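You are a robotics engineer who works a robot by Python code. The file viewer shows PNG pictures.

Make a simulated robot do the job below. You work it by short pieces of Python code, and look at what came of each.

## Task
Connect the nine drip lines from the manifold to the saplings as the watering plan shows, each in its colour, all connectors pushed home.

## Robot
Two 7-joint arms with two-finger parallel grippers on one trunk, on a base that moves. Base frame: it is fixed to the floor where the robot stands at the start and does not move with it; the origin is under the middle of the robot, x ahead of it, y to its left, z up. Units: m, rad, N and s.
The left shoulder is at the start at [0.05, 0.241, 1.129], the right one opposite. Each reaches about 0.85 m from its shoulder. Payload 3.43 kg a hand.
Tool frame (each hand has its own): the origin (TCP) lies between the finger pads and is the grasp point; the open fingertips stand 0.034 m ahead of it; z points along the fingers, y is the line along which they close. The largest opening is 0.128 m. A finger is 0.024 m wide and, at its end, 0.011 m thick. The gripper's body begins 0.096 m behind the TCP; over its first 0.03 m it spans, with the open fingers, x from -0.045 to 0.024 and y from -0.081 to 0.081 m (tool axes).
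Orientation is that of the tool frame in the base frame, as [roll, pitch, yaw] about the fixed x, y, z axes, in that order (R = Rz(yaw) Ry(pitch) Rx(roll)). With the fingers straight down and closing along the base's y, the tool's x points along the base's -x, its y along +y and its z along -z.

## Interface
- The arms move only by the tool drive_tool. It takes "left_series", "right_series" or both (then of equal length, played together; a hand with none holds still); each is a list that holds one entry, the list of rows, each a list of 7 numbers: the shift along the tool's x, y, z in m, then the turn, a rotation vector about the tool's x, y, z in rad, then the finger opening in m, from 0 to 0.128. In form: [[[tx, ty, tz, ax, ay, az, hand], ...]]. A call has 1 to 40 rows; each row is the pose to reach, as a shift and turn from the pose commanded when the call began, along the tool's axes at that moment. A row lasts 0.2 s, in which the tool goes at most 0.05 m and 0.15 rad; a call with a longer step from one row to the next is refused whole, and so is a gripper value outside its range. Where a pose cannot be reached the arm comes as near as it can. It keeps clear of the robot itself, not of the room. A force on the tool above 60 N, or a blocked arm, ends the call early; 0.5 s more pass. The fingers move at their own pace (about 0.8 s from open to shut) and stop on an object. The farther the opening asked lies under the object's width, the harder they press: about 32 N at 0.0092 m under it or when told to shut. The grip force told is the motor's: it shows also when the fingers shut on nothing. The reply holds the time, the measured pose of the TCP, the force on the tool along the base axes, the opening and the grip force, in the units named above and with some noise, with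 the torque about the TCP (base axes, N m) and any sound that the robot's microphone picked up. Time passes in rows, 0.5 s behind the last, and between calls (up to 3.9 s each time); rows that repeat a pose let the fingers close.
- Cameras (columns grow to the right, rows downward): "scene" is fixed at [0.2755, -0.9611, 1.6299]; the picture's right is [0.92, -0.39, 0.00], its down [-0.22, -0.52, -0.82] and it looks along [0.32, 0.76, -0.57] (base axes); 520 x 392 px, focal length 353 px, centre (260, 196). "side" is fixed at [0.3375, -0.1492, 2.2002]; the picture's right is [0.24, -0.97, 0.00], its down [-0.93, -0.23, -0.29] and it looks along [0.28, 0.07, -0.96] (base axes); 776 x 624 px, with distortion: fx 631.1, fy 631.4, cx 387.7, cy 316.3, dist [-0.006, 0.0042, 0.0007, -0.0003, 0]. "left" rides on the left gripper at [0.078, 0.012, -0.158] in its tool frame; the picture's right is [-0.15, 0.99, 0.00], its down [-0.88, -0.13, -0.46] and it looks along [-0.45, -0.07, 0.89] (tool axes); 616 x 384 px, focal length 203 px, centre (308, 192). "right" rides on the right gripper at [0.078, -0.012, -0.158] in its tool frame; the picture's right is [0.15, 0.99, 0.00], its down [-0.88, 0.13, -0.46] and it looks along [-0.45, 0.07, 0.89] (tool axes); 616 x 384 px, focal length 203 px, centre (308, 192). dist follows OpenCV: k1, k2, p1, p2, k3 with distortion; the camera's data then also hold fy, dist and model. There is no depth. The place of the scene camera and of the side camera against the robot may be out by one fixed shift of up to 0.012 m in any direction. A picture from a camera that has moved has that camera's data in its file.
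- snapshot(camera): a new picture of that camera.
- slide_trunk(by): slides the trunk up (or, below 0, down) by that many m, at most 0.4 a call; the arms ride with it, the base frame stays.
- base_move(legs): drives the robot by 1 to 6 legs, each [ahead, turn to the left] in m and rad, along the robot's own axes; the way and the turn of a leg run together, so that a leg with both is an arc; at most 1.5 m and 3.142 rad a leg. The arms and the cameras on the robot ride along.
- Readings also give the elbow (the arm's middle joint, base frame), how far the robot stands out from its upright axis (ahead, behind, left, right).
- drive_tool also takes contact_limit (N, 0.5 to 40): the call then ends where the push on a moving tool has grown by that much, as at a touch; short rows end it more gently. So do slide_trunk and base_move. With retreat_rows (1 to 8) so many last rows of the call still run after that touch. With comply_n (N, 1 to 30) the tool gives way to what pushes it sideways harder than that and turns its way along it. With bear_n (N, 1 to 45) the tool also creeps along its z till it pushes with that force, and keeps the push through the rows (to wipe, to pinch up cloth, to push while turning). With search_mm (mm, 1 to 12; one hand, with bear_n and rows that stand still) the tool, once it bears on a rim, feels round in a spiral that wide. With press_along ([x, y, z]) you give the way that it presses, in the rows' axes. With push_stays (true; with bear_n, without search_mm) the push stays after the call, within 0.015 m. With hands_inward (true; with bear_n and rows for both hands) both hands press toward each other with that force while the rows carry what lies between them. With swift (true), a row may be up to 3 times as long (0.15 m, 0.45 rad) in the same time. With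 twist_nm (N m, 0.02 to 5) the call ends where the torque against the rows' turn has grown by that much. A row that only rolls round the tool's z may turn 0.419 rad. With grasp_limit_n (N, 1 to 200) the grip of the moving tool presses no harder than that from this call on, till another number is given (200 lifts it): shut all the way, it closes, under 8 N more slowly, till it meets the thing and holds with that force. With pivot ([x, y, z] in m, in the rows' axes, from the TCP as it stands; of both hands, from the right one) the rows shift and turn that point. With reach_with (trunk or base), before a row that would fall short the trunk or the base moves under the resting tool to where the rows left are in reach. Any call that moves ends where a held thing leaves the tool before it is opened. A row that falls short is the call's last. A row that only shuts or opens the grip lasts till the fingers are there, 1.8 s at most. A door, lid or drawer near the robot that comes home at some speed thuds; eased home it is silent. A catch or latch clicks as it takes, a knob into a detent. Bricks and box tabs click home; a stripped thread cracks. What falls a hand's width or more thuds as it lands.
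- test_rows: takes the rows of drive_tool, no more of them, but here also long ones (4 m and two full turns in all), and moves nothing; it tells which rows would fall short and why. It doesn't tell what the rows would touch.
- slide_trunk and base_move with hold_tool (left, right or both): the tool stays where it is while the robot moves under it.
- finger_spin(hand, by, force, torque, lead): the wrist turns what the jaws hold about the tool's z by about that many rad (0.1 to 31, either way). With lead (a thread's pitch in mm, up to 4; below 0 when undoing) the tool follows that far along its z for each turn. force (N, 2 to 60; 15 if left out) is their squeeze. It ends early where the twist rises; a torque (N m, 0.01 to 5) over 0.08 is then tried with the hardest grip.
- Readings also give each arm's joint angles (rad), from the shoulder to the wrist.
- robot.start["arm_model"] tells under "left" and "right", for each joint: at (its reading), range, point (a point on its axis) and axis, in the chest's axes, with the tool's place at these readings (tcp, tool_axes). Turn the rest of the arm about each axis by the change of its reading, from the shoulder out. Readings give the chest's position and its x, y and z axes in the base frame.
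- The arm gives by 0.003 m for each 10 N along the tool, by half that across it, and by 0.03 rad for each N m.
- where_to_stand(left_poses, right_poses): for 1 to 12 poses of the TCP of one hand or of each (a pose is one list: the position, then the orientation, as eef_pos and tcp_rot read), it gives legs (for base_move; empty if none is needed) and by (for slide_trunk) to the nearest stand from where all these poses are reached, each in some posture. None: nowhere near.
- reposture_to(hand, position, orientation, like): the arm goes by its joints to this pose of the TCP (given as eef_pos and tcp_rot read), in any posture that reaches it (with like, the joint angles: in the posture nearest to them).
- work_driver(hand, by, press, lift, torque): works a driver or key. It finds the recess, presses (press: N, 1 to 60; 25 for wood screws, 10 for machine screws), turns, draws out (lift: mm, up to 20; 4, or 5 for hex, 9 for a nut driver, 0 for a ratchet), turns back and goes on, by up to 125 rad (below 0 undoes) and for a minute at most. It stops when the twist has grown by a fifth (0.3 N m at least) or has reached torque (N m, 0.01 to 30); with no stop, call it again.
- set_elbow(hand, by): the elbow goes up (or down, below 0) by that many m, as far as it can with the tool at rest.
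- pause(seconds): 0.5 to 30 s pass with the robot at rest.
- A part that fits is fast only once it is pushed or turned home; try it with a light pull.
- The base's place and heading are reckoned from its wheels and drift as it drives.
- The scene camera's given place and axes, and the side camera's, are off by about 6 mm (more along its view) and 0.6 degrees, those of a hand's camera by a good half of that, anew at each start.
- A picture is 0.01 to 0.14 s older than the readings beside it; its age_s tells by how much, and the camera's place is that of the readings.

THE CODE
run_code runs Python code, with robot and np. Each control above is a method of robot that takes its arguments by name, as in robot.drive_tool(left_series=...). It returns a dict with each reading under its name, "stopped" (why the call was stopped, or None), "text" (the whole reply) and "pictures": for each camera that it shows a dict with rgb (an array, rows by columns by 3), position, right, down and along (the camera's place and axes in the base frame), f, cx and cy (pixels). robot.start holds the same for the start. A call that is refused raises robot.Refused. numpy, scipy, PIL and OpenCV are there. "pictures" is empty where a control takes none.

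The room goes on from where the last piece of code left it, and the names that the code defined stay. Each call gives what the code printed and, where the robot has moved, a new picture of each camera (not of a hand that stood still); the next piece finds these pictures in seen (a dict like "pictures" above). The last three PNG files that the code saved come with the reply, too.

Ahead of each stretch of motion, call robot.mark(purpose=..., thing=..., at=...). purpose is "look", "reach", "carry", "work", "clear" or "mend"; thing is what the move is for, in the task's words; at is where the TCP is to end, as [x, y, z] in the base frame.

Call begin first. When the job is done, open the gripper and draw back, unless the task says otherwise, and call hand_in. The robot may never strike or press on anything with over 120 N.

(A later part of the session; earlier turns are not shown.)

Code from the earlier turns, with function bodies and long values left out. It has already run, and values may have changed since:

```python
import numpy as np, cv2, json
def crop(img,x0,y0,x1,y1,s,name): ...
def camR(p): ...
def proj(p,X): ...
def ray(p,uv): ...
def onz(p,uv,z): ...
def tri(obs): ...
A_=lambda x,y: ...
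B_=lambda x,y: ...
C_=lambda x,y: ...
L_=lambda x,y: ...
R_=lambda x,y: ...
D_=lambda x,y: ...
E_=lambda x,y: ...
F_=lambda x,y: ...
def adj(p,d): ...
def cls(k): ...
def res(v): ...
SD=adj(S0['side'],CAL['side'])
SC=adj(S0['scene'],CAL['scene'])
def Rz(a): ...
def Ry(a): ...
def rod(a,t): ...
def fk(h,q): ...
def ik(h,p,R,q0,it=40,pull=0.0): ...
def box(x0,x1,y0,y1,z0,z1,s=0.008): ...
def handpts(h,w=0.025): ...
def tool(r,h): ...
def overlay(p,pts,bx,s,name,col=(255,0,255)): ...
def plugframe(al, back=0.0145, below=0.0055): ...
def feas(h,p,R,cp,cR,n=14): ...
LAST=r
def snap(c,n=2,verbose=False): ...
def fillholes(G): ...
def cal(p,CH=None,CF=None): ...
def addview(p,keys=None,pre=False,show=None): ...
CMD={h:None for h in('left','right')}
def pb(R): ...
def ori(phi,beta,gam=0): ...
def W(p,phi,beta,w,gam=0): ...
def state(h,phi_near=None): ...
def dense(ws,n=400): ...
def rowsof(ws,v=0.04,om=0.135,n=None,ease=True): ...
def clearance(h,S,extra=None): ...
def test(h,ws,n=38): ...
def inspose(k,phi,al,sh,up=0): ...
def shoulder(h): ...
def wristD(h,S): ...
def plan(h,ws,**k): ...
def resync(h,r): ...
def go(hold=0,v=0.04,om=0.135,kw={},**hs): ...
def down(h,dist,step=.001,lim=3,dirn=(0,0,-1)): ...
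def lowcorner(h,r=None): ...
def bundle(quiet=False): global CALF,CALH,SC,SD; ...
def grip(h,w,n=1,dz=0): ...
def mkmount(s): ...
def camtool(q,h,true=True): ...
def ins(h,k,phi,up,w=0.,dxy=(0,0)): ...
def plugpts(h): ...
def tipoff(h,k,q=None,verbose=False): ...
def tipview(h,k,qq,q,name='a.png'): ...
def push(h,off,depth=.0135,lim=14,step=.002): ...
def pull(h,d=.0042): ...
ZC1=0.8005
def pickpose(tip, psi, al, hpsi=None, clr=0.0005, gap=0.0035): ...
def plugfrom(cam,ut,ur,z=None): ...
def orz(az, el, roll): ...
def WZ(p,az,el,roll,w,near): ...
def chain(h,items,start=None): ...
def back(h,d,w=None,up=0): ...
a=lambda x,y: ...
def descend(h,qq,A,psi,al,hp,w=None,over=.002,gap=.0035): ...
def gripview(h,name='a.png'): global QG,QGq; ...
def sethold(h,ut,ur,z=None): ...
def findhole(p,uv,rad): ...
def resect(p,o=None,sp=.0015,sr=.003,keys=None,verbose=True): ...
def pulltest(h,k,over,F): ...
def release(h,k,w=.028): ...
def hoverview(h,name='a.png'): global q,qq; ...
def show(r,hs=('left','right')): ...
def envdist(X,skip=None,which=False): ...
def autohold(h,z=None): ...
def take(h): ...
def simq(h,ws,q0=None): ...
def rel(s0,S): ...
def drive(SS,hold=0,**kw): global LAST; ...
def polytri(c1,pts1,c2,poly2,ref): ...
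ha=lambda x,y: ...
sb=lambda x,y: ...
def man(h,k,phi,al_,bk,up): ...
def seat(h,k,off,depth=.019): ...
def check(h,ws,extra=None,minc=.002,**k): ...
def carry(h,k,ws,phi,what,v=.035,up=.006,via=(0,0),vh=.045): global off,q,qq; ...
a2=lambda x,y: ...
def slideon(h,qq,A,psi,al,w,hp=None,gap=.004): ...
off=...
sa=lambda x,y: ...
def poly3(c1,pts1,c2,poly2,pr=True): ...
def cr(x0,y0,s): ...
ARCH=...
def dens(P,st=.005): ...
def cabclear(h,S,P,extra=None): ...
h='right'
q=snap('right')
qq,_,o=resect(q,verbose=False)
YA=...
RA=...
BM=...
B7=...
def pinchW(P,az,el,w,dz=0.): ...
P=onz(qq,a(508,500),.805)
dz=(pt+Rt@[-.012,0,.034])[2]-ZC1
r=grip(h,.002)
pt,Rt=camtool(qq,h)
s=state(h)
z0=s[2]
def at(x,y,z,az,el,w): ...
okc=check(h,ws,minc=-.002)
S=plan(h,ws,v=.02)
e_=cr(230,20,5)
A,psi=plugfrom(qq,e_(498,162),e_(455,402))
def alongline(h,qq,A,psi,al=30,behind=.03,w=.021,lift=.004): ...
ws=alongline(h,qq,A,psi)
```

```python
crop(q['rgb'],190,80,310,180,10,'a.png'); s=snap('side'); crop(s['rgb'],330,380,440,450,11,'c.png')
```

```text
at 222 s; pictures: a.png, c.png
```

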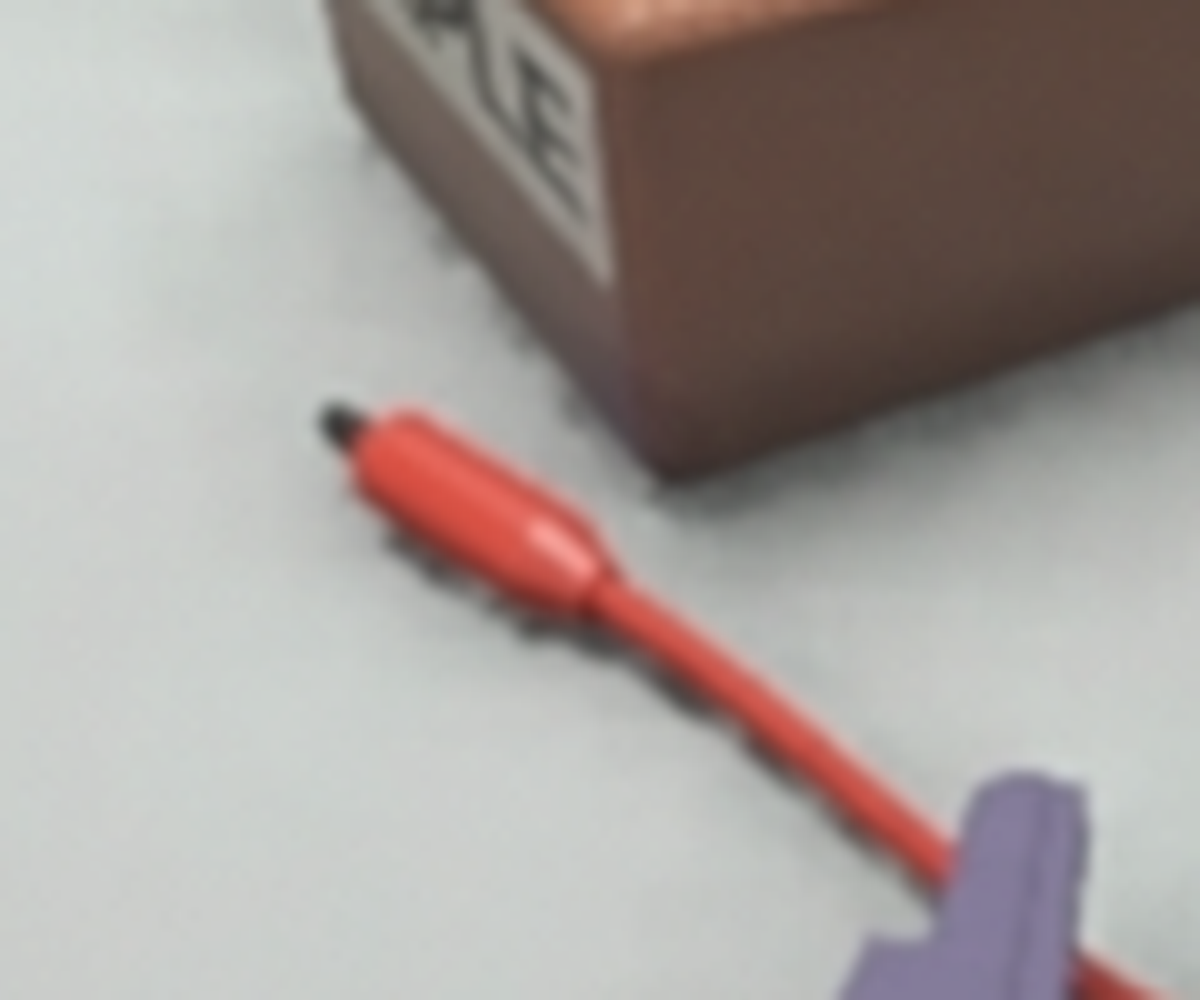

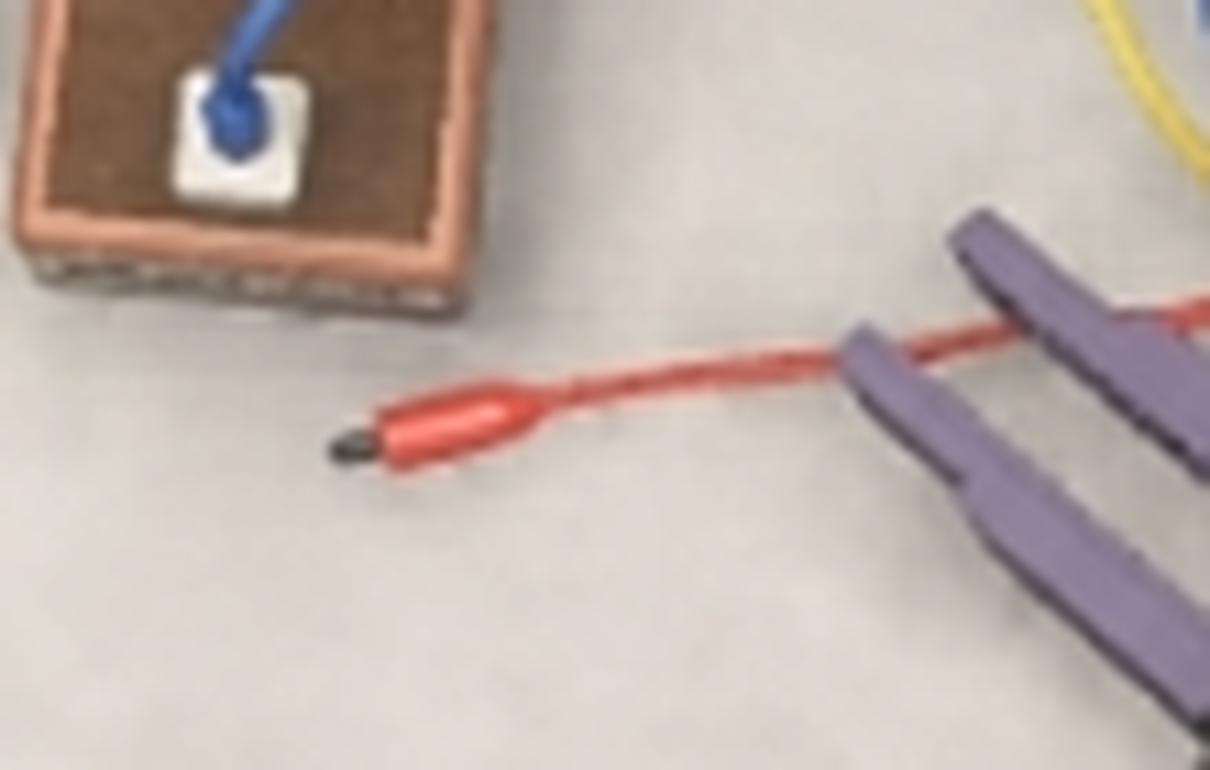

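```python
e_=cr(190,80,10); c_=cr(330,380,11)
A,psi=plugfrom(qq,e_(325,408),e_(605,595)); A2,psi2=plugfrom(SD,c_(330,453),c_(550,400))
CN=onz(qq,e_(672,482),.802); CN2=onz(qq,e_(352,100),.802); print('pot corners',CN,CN2, onz(SD,c_(462,316),.802))
L=[onz(qq,e_(*u),.805) for u in[(620,603),(700,665),(800,745),(940,865)]]+[onz(qq,a(*u),.805) for u in[(440,480),(610,585)]]; print(np.round(L,4))
p,R,sh,dd=pickpose(A,psi,30,100,gap=.004); print(p, clearance(h,[W(p,-80,-60,.021)]))
```

```text
plug [ 0.4995 -0.0362  0.8076] 115.3 len 0.0452
plug [ 0.4997 -0.0367  0.8076] 117.2 len 0.0451
pot corners [ 0.5341 -0.0543  0.802 ] [0.5198 0.0304 0.802 ] [ 0.5333 -0.0551  0.802 ]
[[ 0.5209 -0.0746  0.805 ]
 [ 0.5259 -0.0865  0.805 ]
 [ 0.5317 -0.1013  0.805 ]
 [ 0.5391 -0.1221  0.805 ]
 [ 0.547  -0.1419  0.805 ]
 [ 0.5583 -0.1621  0.805 ]]
[ 0.5151 -0.0827  0.8284] (-0.0017, 'p_maple', 0)
at 222 s; pictures: none, as the robot has not moved
```

```python
hp=106; d_=np.array([np.cos(np.radians(hp)),np.sin(np.radians(hp)),0]); n_=np.array([-d_[1],d_[0],0])
p,R,sh,dd=pickpose(A,psi,30,hp,gap=.004); pt,Rt=camtool(qq,h); s=state(h); dlt=s[:3]-pt
c=p+R@[-.012,0,.034]-d_*.036; print('corner at',c)
# put the fingertips astride the line at that point
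xl=np.interp(-c[1],-np.array(L)[:,1],np.array(L)[:,0]); sh_=np.array([xl-c[0]-.002,0,0]); print(sh_)
t=W(p-d_*.036+sh_+dlt+[0,0,.003],hp-180,-60,.021)
w1=s.copy(); w1[:3]+=[0,0.005,.016]; w1[3]+=8; w2=t.copy(); w2[2]+=.02
ws=chain(h,[w1,w2,t]); okc=check(h,ws); print(clearance(h,[W(p+n_*.007,hp-180,-60,.021)]))
if okc:
    robot.mark(purpose='reach',thing='free connector of the red line',at=(p+n_*.007).tolist())
    go(right=ws); hoverview(h)
```

```text
corner at [ 0.5208 -0.0942  0.801 ]
[0.0061 0.     0.    ]
right rows 9 wristD [0.286, 0.393] clear (0.0226, 'p_maple', 7) | every row is in reach
(0.0055, 'p_maple', 0)
t 224.1 right [ 0.5358 -0.1171  0.8307] [-74.3 -60.   -0.1] F [0.2, 0.6, -0.2] w 0.021 q [1.53, 1.26, -2.1, 1.88, -0.47, 0.87, -1.86]
holes ['o1', 'o2', 'o3', 'o5', 'elm', 'holly']
at 224 s; pictures: scene, right, side, a.png
```

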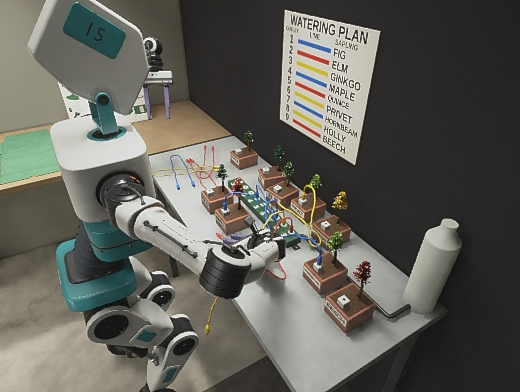

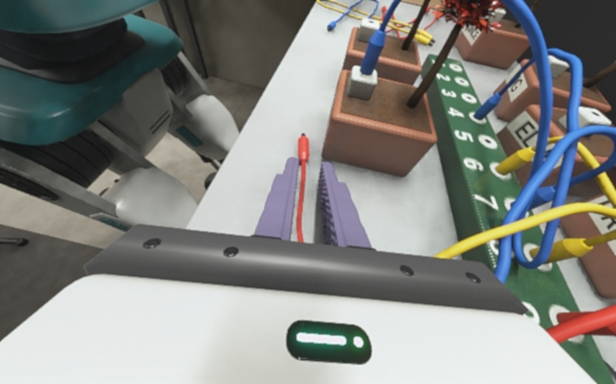

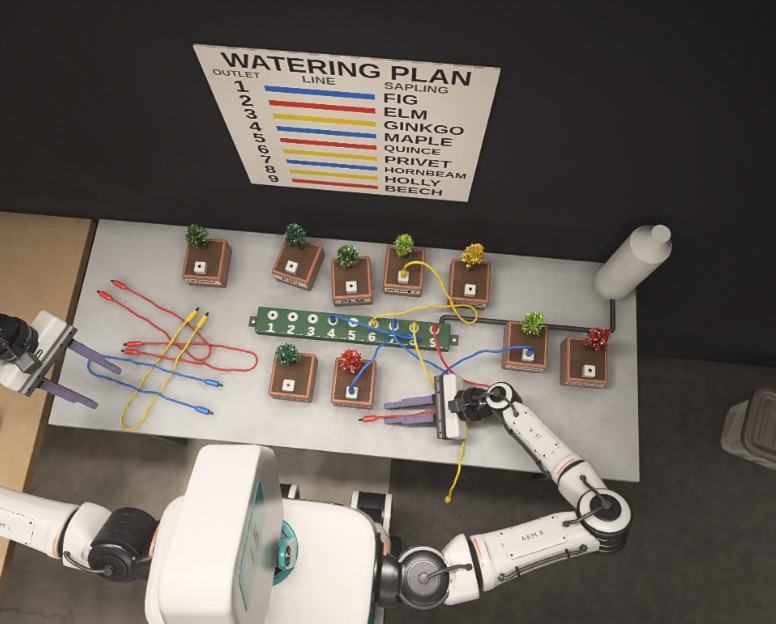

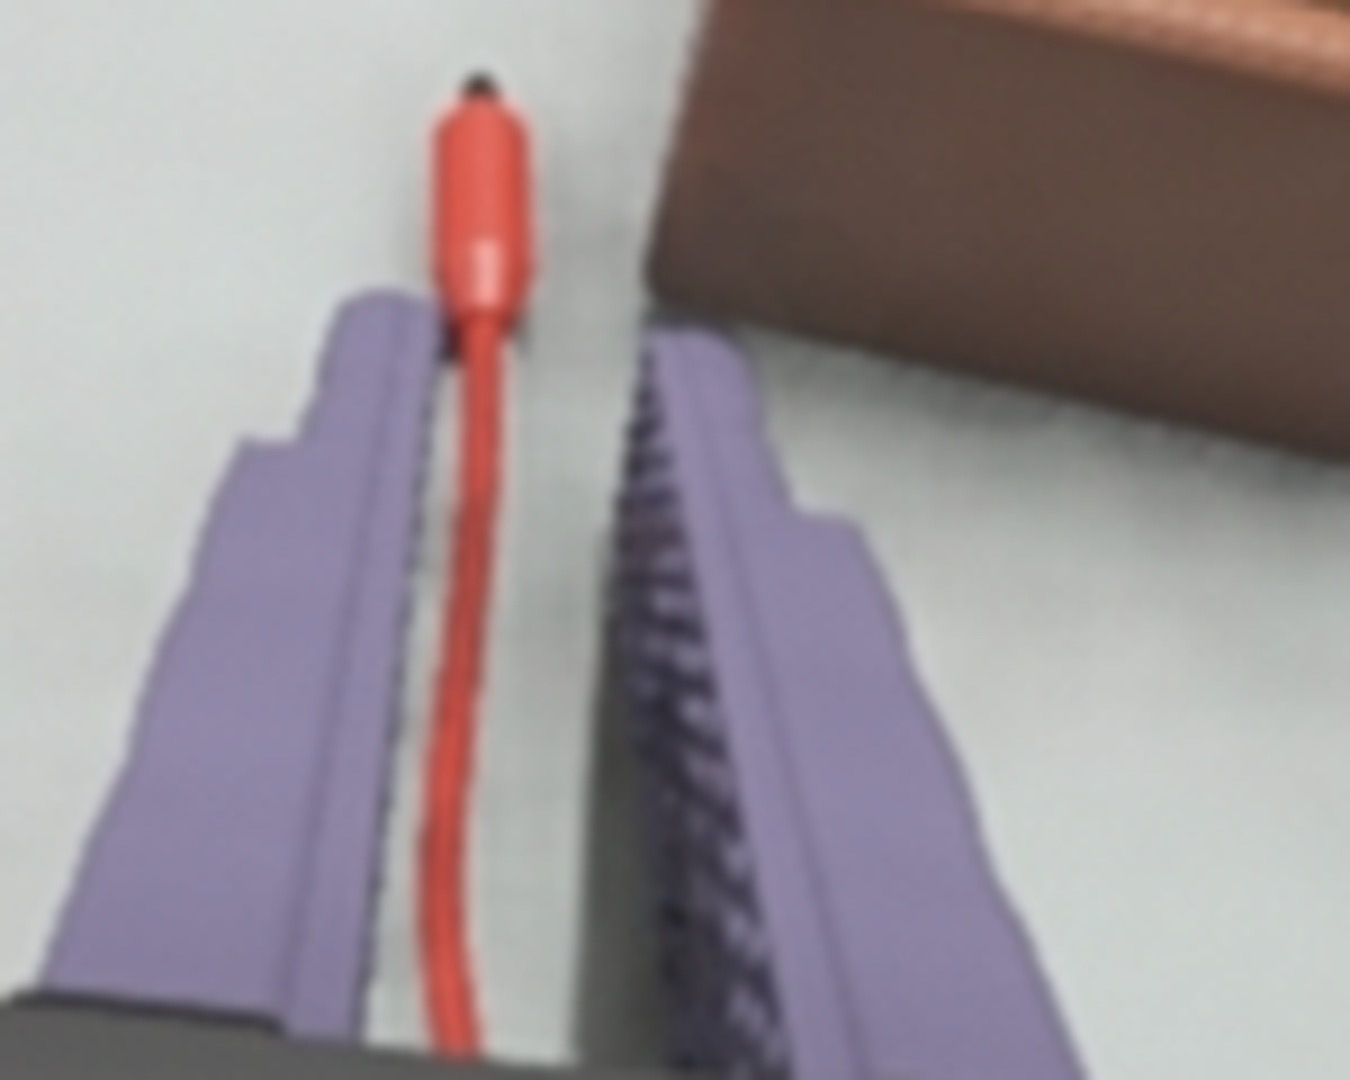

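```python
A,psi=plugfrom(qq,a(480,75),a(484,322)); print('corner',onz(qq,a(648,290),.802))
A1=A+n_*.0072
p,R,sh,dd=pickpose(A1,psi,30,hp,gap=.004); print(clearance(h,[W(p-d_*d,hp-180,-60,.0205) for d in np.arange(0,.036,.004)]))
slideon(h,qq,A1,psi,30,.0205,hp=hp)
if not LAST['stopped'] or CMD[h][1]>-.09: print(take(h))
```

```text
plug [ 0.5012 -0.0331  0.8076] 110.9 len 0.0441
corner [ 0.5325 -0.0538  0.802 ]
(0.0055, 'p_maple', 0)
forward 0.0420887436658686 rest [-0.014  -0.004  -0.0023]
t 227.8 right [ 0.5096 -0.0801  0.8283] [-74.4 -60.   -0.1] F [0.3, -0.2, 0.8] w 0.0209 q [1.5, 1.23, -2.1, 2.0, -0.52, 0.72, -1.79]
  STOP stopped in row 14 (right hand): the force on the tool changed by as much as was asked; the
t 228.6 right [ 0.5095 -0.0801  0.8284] [-74.4 -60.   -0.1] F [0.05, -0.06, 0.39] w 0.0116 q [1.5, 1.23, -2.1, 2.0, -0.52, 0.72, -1.79]
C1 [ 0.5031 -0.0585  0.8   ] [-74.3 -60.   -0.1] ['o1', 'o3', 'o5', 'holly']
tip [ 0.0119 -0.0034  0.0603] planned [0.0071 0.     0.053 ] al 30.0 gap 0.0127
False
at 229 s; pictures: scene, right, side, g.png
```

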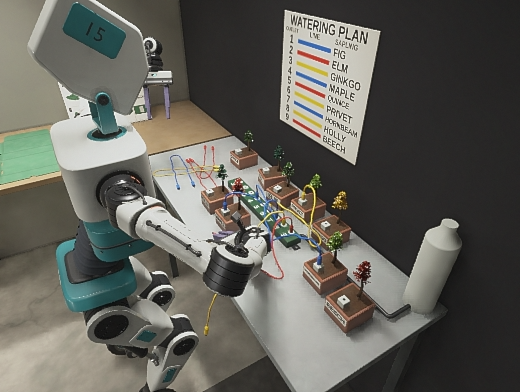

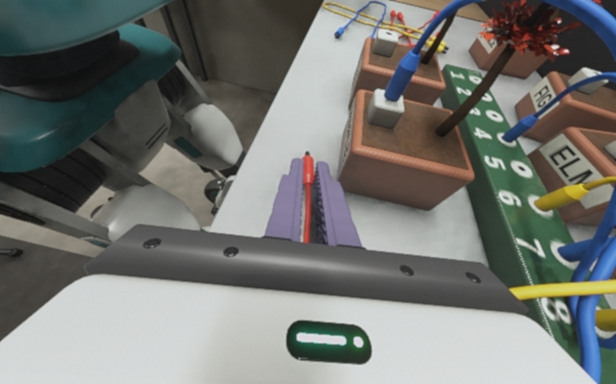

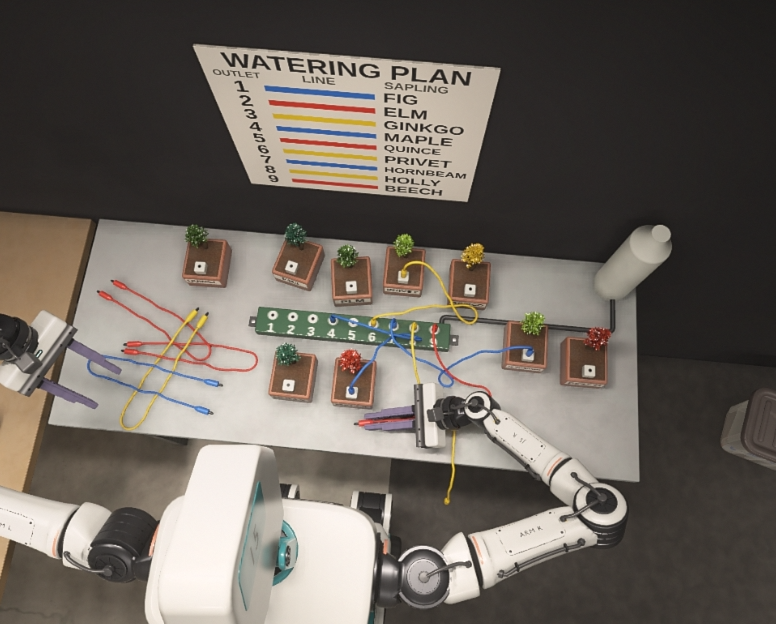

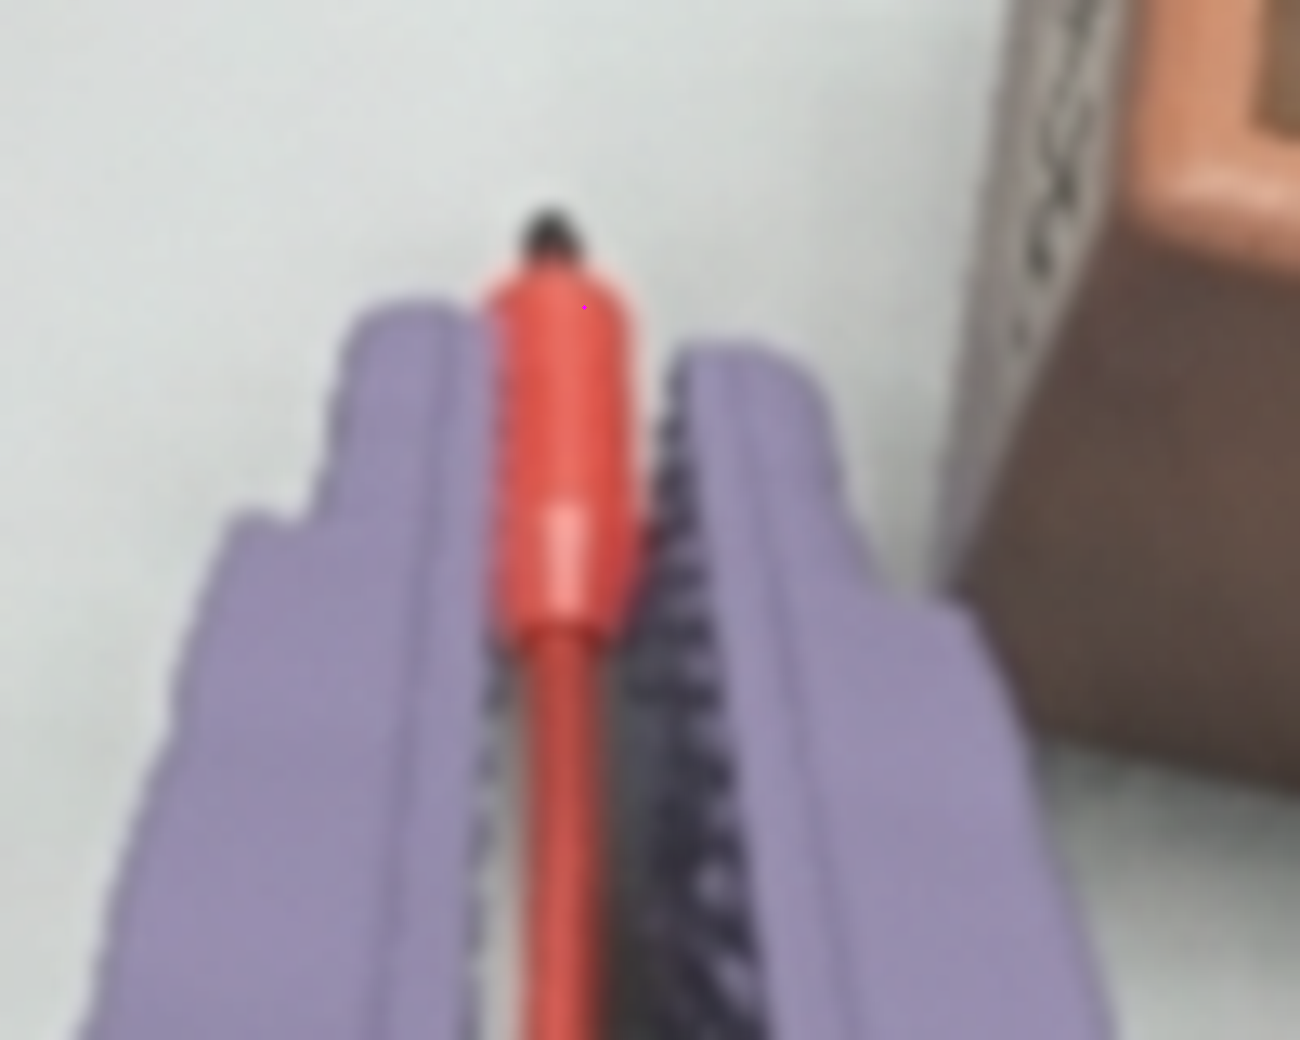

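```python
def regrip(h,fw,left=0.,dphi=0.,w=.019):
    s=state(h); az=np.radians(s[3]+180); d_=np.array([np.cos(az),np.sin(az),0]); n_=np.array([-d_[1],d_[0],0])
    s1=s.copy(); s1[6]=w; s1[2]+=.0006
    t=s1.copy(); t[3]+=dphi; c=np.array([0,0,.034]); t[:3]+=d_*fw+n_*left+ori(*s[3:6])@c-ori(*t[3:6])@c
    t2=t.copy(); t2[2]-=.0008
    r=drive({h:np.array([s1,(s1+t)/2,t,t2])}); show(r,[h]); return take(h)
robot.mark(purpose='mend',thing='grip on the red connector',at=(state(h)[:3]+d_*.009).tolist())
print(regrip(h,.009,.0015,3))
```

```text
t 230.1 right [ 0.5072 -0.073   0.8274] [-71.1 -60.2   0.2] F [2.5, -3.8, 4.2] w 0.0185 q [1.49, 1.18, -2.08, 1.97, -0.51, 0.75, -1.8]
t 230.9 right [ 0.5075 -0.0717  0.8277] [-71.1 -60.2   0.2] F [0.98, -2.59, 3.35] w 0.0118 q [1.49, 1.18, -2.08, 1.97, -0.51, 0.75, -1.8]
C1 [ 0.5    -0.0499  0.7999] [-70.9 -60.2   0.2] ['o1', 'o3', 'o5', 'holly']
tip [ 0.0079 -0.0011  0.0533] planned [0.0071 0.     0.053 ] al 29.8 gap 0.0047
True
at 231 s; pictures: scene, right, side, g.png
```

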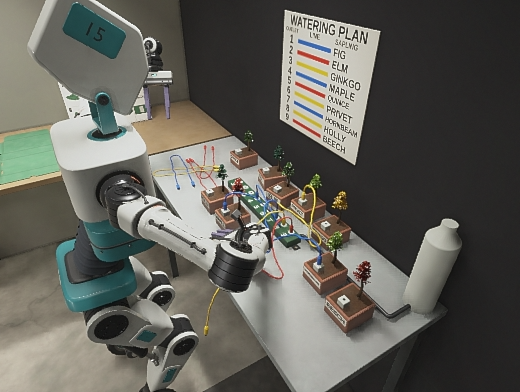

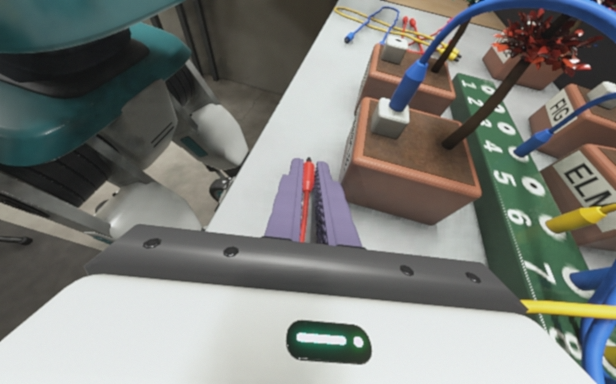

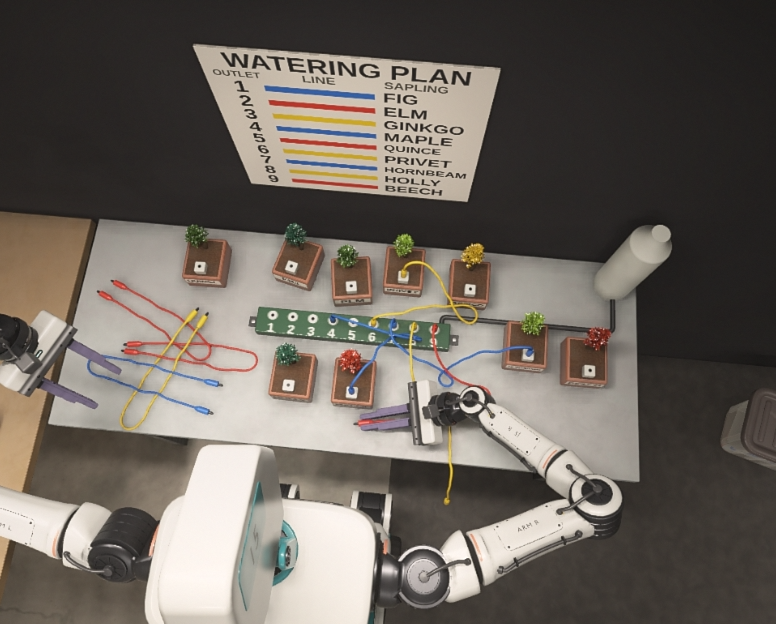

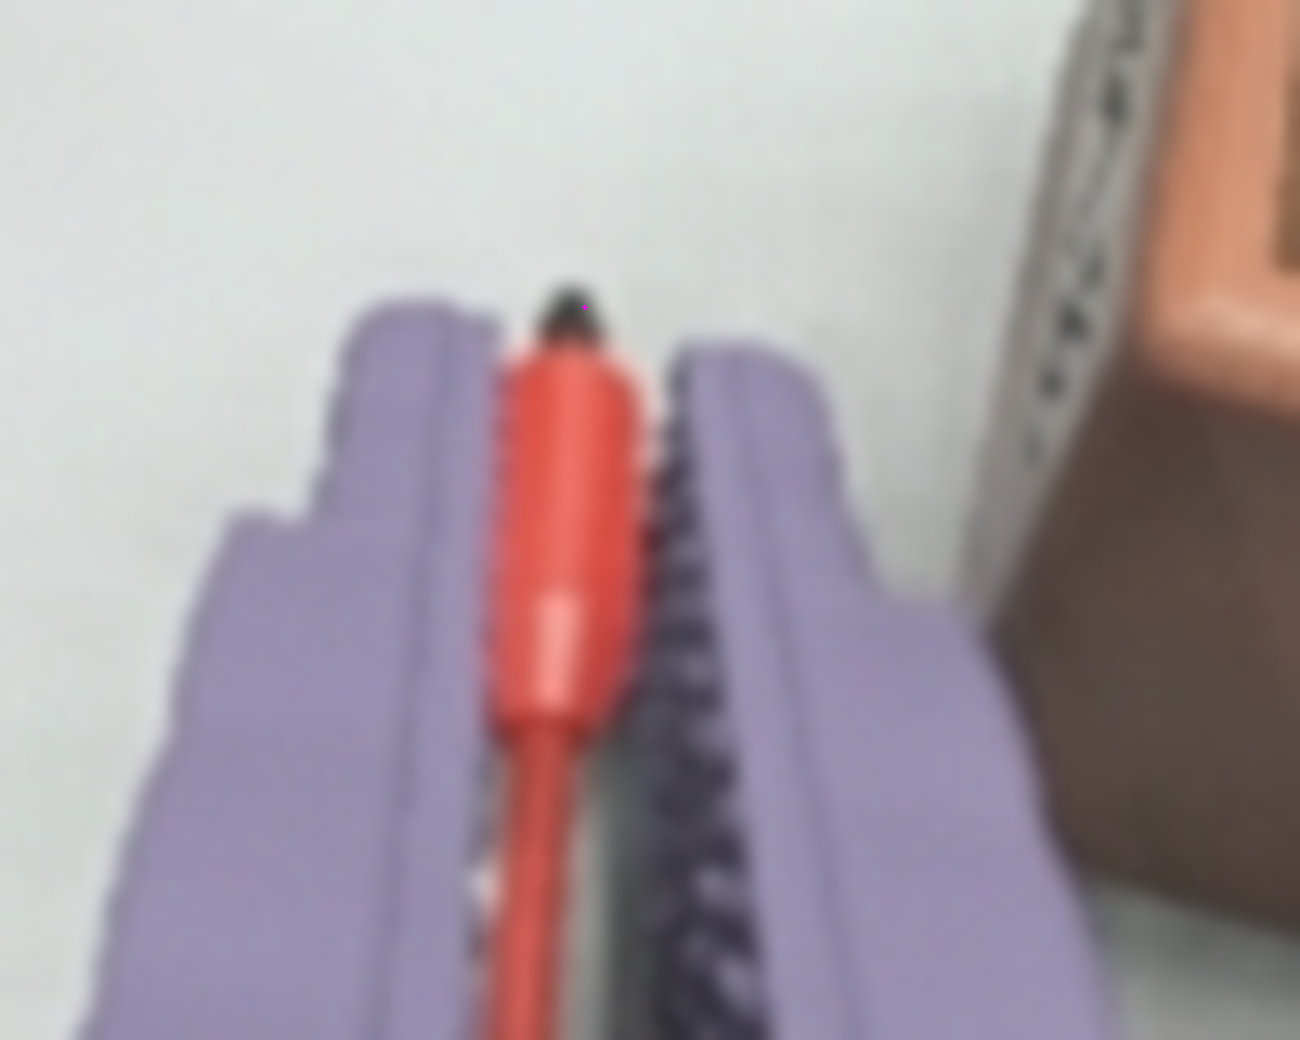

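```python
ws=[((0.513,-0.095,0.85),108,30,0,0.),((0.53,-0.17,0.92),95,40,20,0.),((0.555,-0.30,0.975),62,52,90,0.),((0.625,-0.45,0.99),30,60,160,0.)]
SKIP='beech'
for ph in (0,20,35): print(ph,clearance(h,[ins(h,'beech',ph,-.011)]),cabclear(h,[ins(h,'beech',ph,-.011)],ARCH),wristD(h,[ins(h,'beech',ph,-.011)]))
print(carry(h,'beech',ws,18,'red line',via=(-.008,0))); SKIP=None
```

```text
0 (0.0037, 's_beech', 0) [(118, 'fing')] (np.float64(0.424), np.float64(0.424))
20 (0.0037, 's_beech', 0) [(123, 'fing')] (np.float64(0.461), np.float64(0.461))
35 (0.0037, 's_beech', 0) [(128, 'fing')] (np.float64(0.495), np.float64(0.495))
right rows 39 wristD [0.308, 0.457] clear (-0.0008, 's_beech', 37) | every row is in reach
right rows 38 wristD [0.308, 0.457] clear (0.006, 's_beech', 36) | every row is in reach
t 239.4 right [ 0.695  -0.4956  0.9363] [17.7 30.   0.3] F [0.2, -0.9, 0.3] w 0.0118 q [1.6, 1.67, -1.53, 1.58, -1.43, 1.14, 2.85]
tip - hole [1.6 0.2 5. ] holes seen ['ginkgo', 'beech'] lean [18.  30.1  0.1]
True
at 240 s; pictures: scene, right, side, a.png
```

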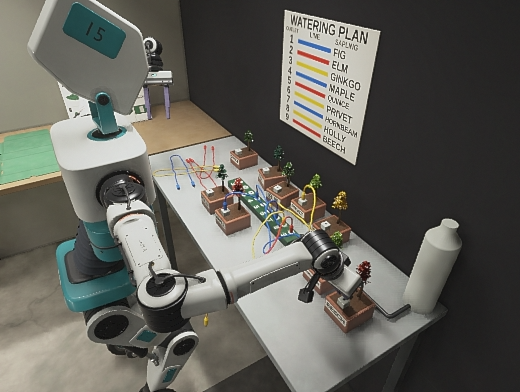

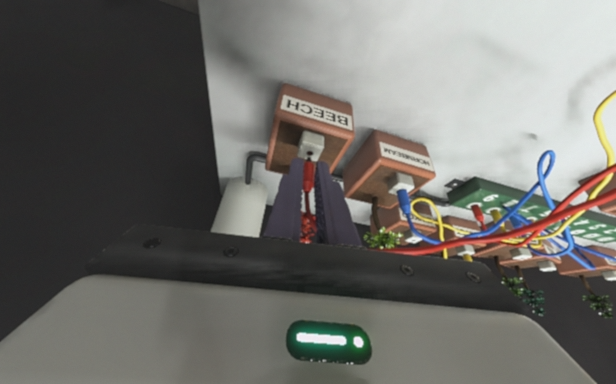

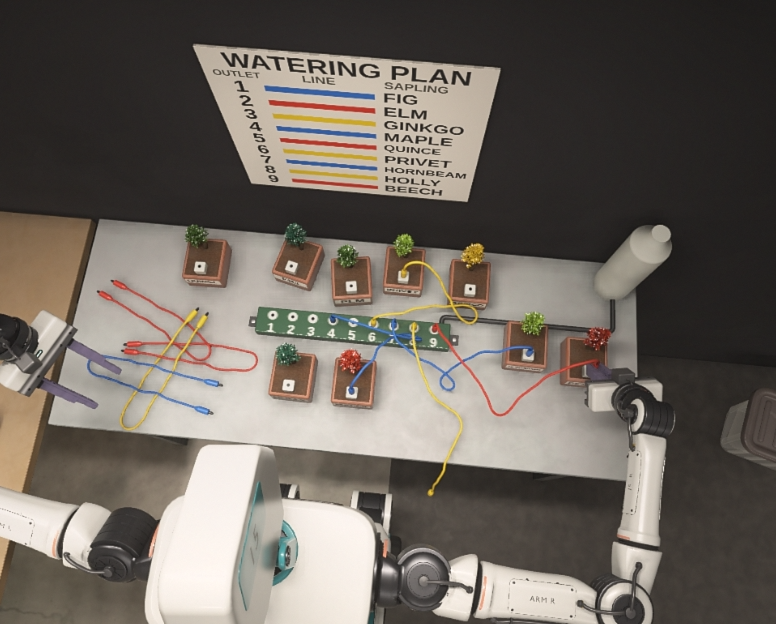

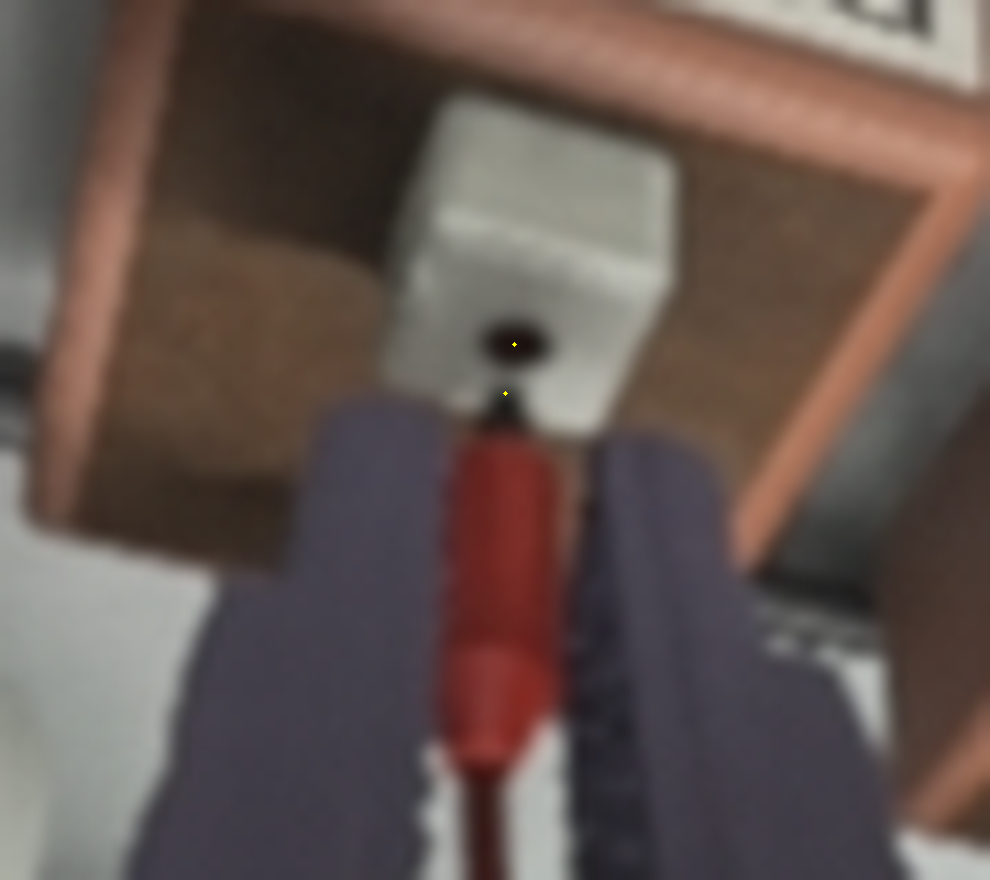

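```python
SKIP='beech'; ok=seat(h,'beech',off*[.8,1,1]); SKIP=None; print(ok)
s=snap('side'); crop(s['rgb'],380,300,520,510,6.5,'c.png'); s2=snap('scene'); crop(s2['rgb'],170,220,300,345,8,'d.png')
```

```text
t 242.8 right [ 0.6939 -0.4964  0.9191] [17.9 30.8 -0.1] F [-3.2, -1.7, 13.7] w 0.0118 q [1.56, 1.69, -1.56, 1.59, -1.42, 1.05, 2.84]
   {'heard': 'snap'}
tip - hole [  0.3   1.2 -10.1] holes seen [] lean [17.9 30.9 -0.2]
t 243.7 right [ 0.6941 -0.4963  0.9189] [18. 30.  0.] F [1.12, 0.21, 0.12] w 0.0118 q [1.56, 1.68, -1.55, 1.59, -1.42, 1.08, 2.84]
tip - hole [ -0.    0.2 -10.9] holes seen [] lean [18. 30. -0.]
t 244.6 right [ 0.693  -0.4968  0.9195] [18.  29.8  0. ] F [1.69, -0.2, -5.02] w 0.0118 q [1.56, 1.68, -1.55, 1.59, -1.43, 1.09, 2.85]
tip - hole [ -0.9   1.5 -10.4] holes seen [] lean [18.1 29.8 -0.1]
heard snap holds True
True
at 245 s; pictures: scene, right, side, c.png, d.png
```

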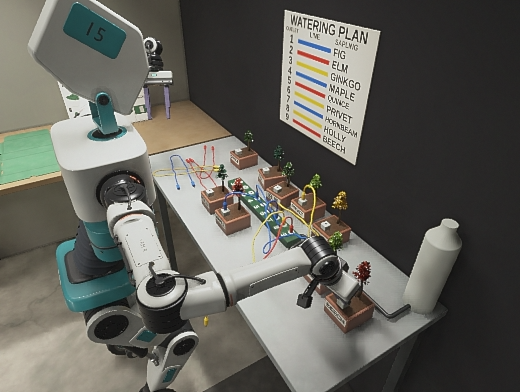

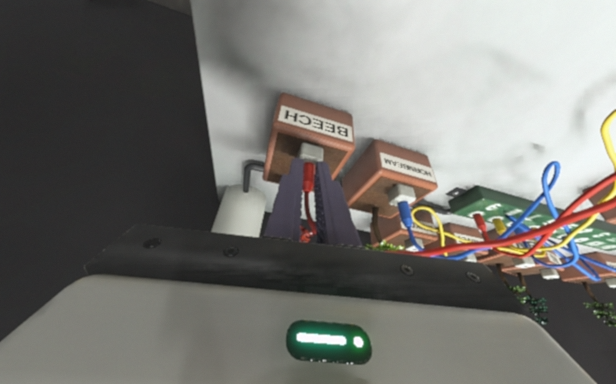

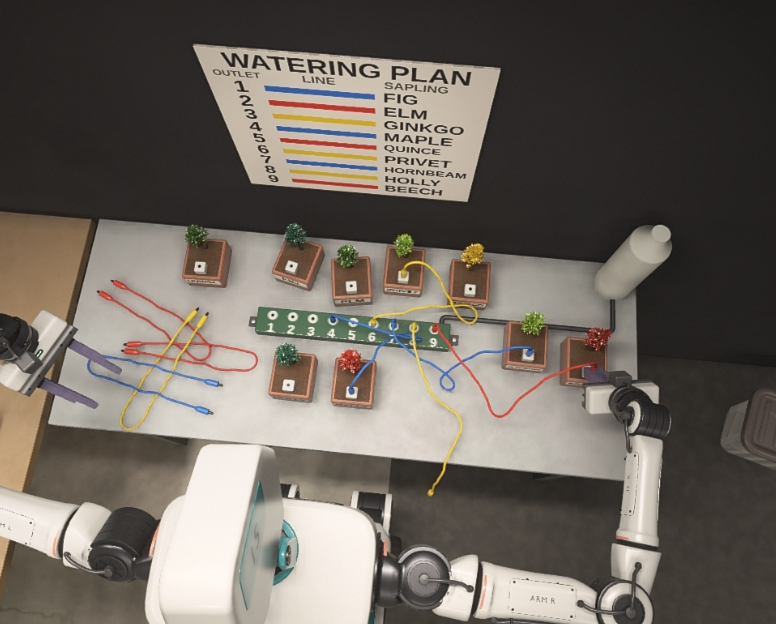

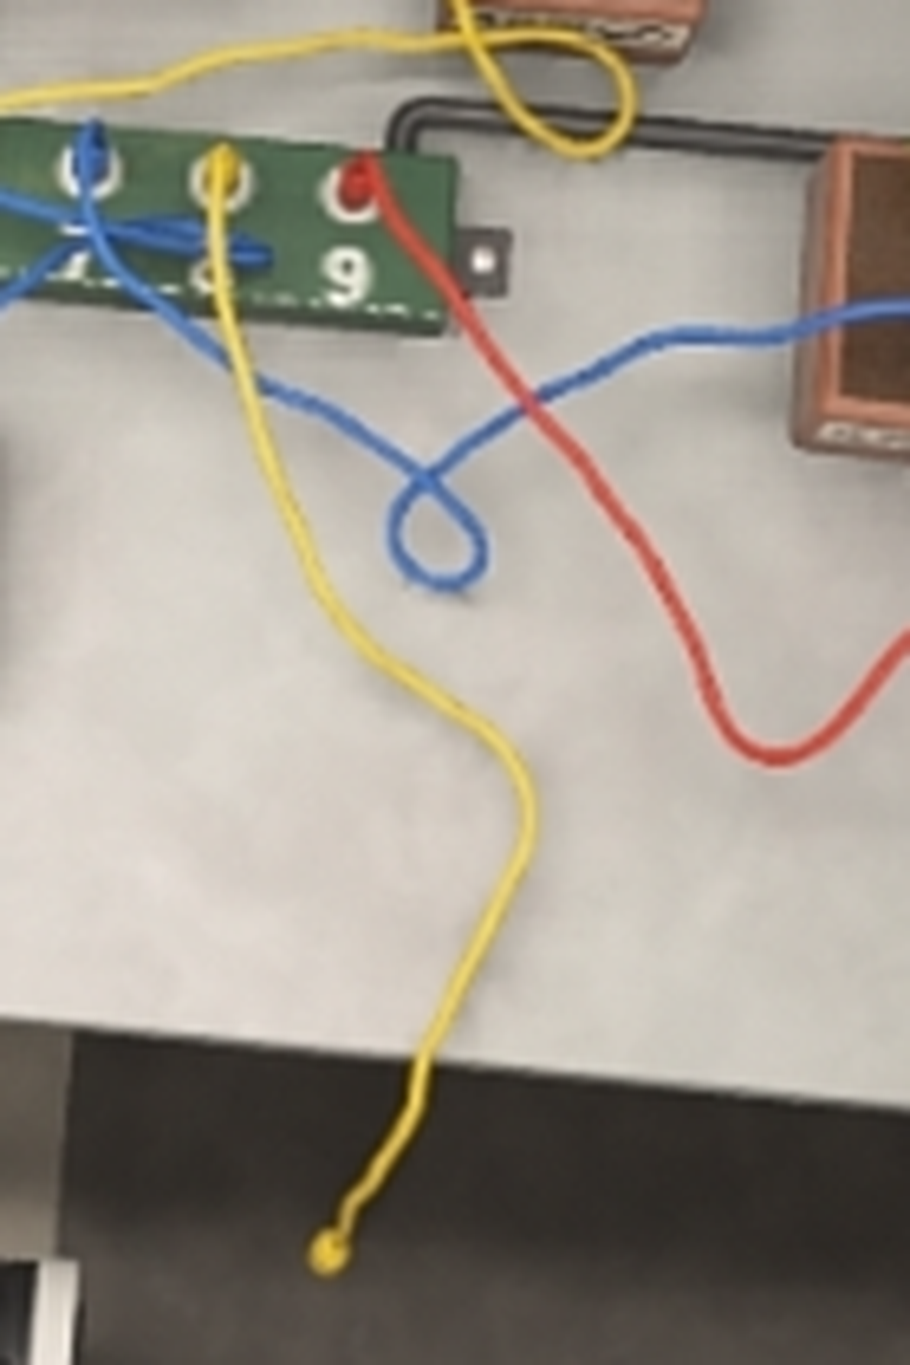

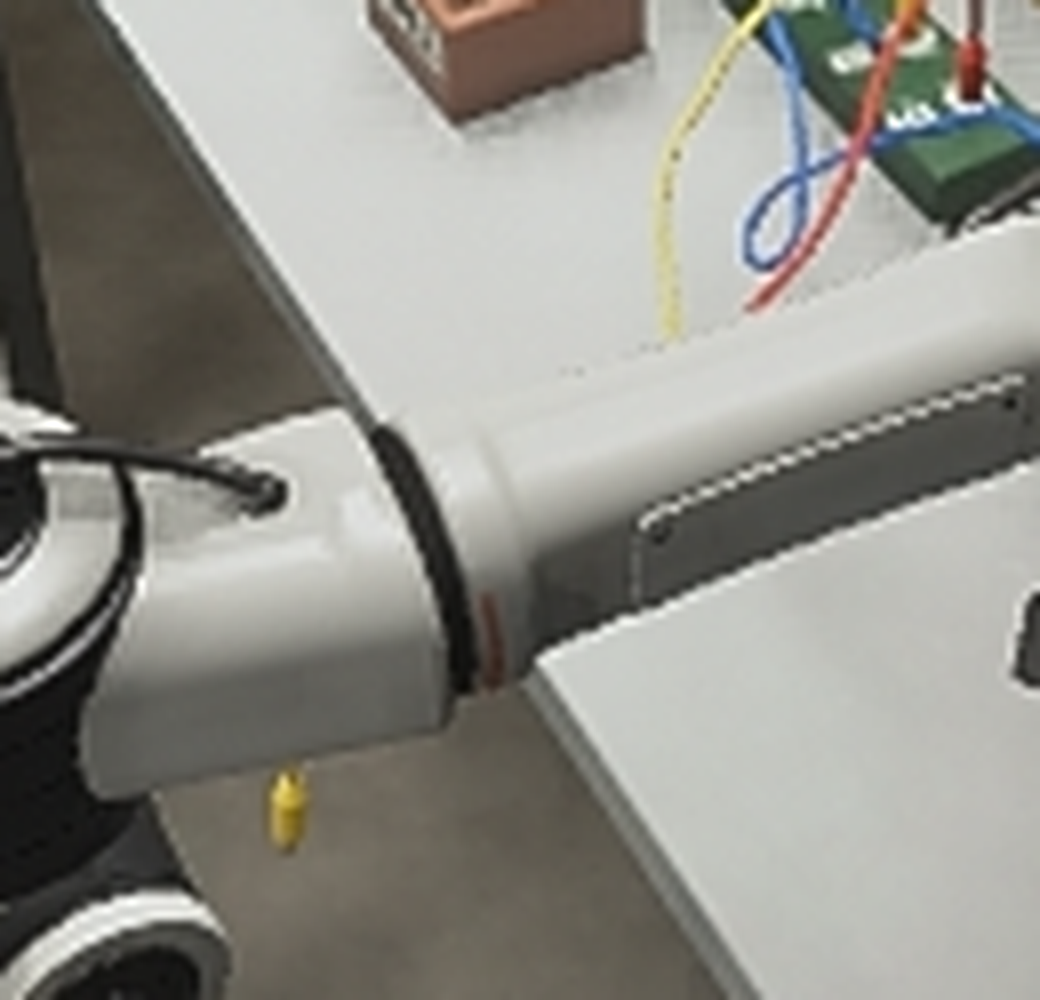

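```python
crop(s['rgb'],415,470,455,505,24,'c.png'); crop(s2['rgb'],192,305,222,335,30,'d.png')
X,e=tri([(SD,np.array([430.5,492.6])),(SC,np.array([205.9,321.3]))]); print(X,e)
print(LAST['text'][:1500])
for ph in range(-45,125,15):
    SKIP='holly'; x=ins(h,'holly',ph,-.011); S=[x]; H=handpts(h,.012); 
    c=min((envdist(v@ori(*x[3:6]).T+x[:3],which=True) for k,v in H.items() if k!='fing'))
    t=robot.test_rows(right_series=[rel(state(h),chain(h,[W([.55,-.2,1.08],(ph+18)/2,30,0),x]))])['text']
    print(ph,np.round(c[0],3),c[1],clearance(h,[ins(h,'holly',ph,.01)]),cabclear(h,S,BM),wristD(h,S)[0],t[:130])
SKIP=None
```

```text
[ 0.3966 -0.2311  0.6183] [array([-0. ,  0.1]), array([ 0., -0.])]
time_s: 244.6
left_eef_pos: [0.4214, 0.4214, 1.0995]
left_tcp_rot: [-3.137, -0.441, -1.838]
left_contact_force: [-0.5, 0.1, 0.6]
left_mean force: [-0.14, -0.2, -0.03]
left_ft_torque: [0.01, 0.0, 0.01]
left_gripper_width: 0.06
left_finger_force: 0.1
left_joint angles: [2.309, 1.407, -1.759, 1.759, -0.84, 2.025, -1.347]
left_elbow: [0.19, 0.5658, 1.1672]
right_eef_pos: [0.693, -0.4968, 0.9195]
right_tcp_rot: [-3.142, 0.52, -2.827]
right_contact_force: [0.7, 0.3, -5.8]
right_mean force: [1.69, -0.2, -5.02]
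right_ft_torque: [-0.06, 0.02, -0.04]
right_gripper_width: 0.0118
right_finger_force: 32.2
right_joint angles: [1.562, 1.684, -1.548, 1.59, -1.426, 1.087, 2.847]
right_elbow: [0.2801, -0.5285, 1.1196]
right joints allow a turn about the tool's z of: [0.175, -5.76]
trunk travel left (down, up): [-0.291, 0.11]
robot x, y, heading: [0.1663, 0.0111, 0.145]
stands out: [0.476, 0.28, 0.601, 0.66]
chest position: [0.1662, 0.0122, 1.1202]
chest axes: [[0.9893, 0.146, -0.0006], [-0.146, 0.9893, 0.0006], [0.0006, -0.0005, 1.0]]
-45 0.07 c_holly (0.0096, 'c_holly', 0) [(132, 'fing')] 0.477 right hand would fall short: row 1, 2 (row 1: joint 2, 7 at its end (1 is at the shoulder); short by 0.223 m and 0.349 rad; anothe
-30 0.077 c_holly (0.0123, 'c_holly', 0) [(130, 'fing')] 0.443 right hand would fall short: row 1, 2 (row 1: joint 2, 7 at its end (1 is at the shoulder); short by 0.207 m and 0.244 rad; anothe
-15 0.083 c_holly (0.0163, 'c_holly', 0) [(125, 'fing')] 0.407 right hand would fall short: row 1, 2 (row 1: joint 2, 7 at its end (1 is at the shoulder); short by 0.193 m and 0.157 rad; anothe
0 0.086 c_holly (0.0196, 'c_holly', 0) [(121, 'fing')] 0.372 right hand would fall short: row 1, 2 (row 1: joint 2, 7 at its end (1 is at the shoulder); short by 0.171 m and 0.07 rad; another
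15 0.086 c_holly (0.0197, 'c_holly', 0) [(112, 'body')] 0.341 right hand would fall short: row 1, 2 (row 1: joint 2, 7 at its end (1 is at the shoulder); short by 0.139 m and 0.017 rad; anothe
30 0.071 c_maple (0.0165, 'c_holly', 0) [(94, 'body')] 0.318 right hand would fall short: row 1, 2 (row 1: joint 2, 7 at its end (1 is at the shoulder); short by 0.102 m and 0.035 rad; anothe
45 0.055 c_maple (0.0132, 'c_holly', 0) [(73, 'body')] 0.306 right hand would fall short: row 1, 2 (row 1: joint 2, 7 at its end (1 is at the shoulder); short by 0.035 m and 0.017 rad; anothe
60 0.035 c_maple (0.0111, 'c_holly', 0) [(62, 'body')] 0.306 right hand would fall short: row 2 (row 2: joint 2, 7 at its end (1 is at the shoulder); short by 0.289 m and 0.297 rad; another p
75 0.014 c_maple (0.0103, 'c_holly', 0) [(61, 'body')] 0.32 right hand would fall short: row 2 (row 2: joint 2, 7 at its end (1 is at the shoulder); short by 0.207 m and 0.279 rad; another p
90 0.014 c_maple (0.0059, 'c_holly', 0) [(64, 'cam')] 0.345 right hand would fall short: row 2 (row 2: joint 2, 7 at its end (1 is at the shoulder); short by 0.113 m and 0.192 rad; another p
105 0.018 c_maple (0.0026, 'c_holly', 0) [(47, 'cam')] 0.376 right hand would fall short: row 2 (row 2: joint 1, 2 at its end (1 is at the shoulder); short by 0.04 m and 0.087 rad; another po
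120 0.016 c_maple (-0.0009, 'c_holly', 0) [(47, 'cam')] 0.411 every row is in reach
at 245 s; pictures: scene, side, c.png, d.png
```

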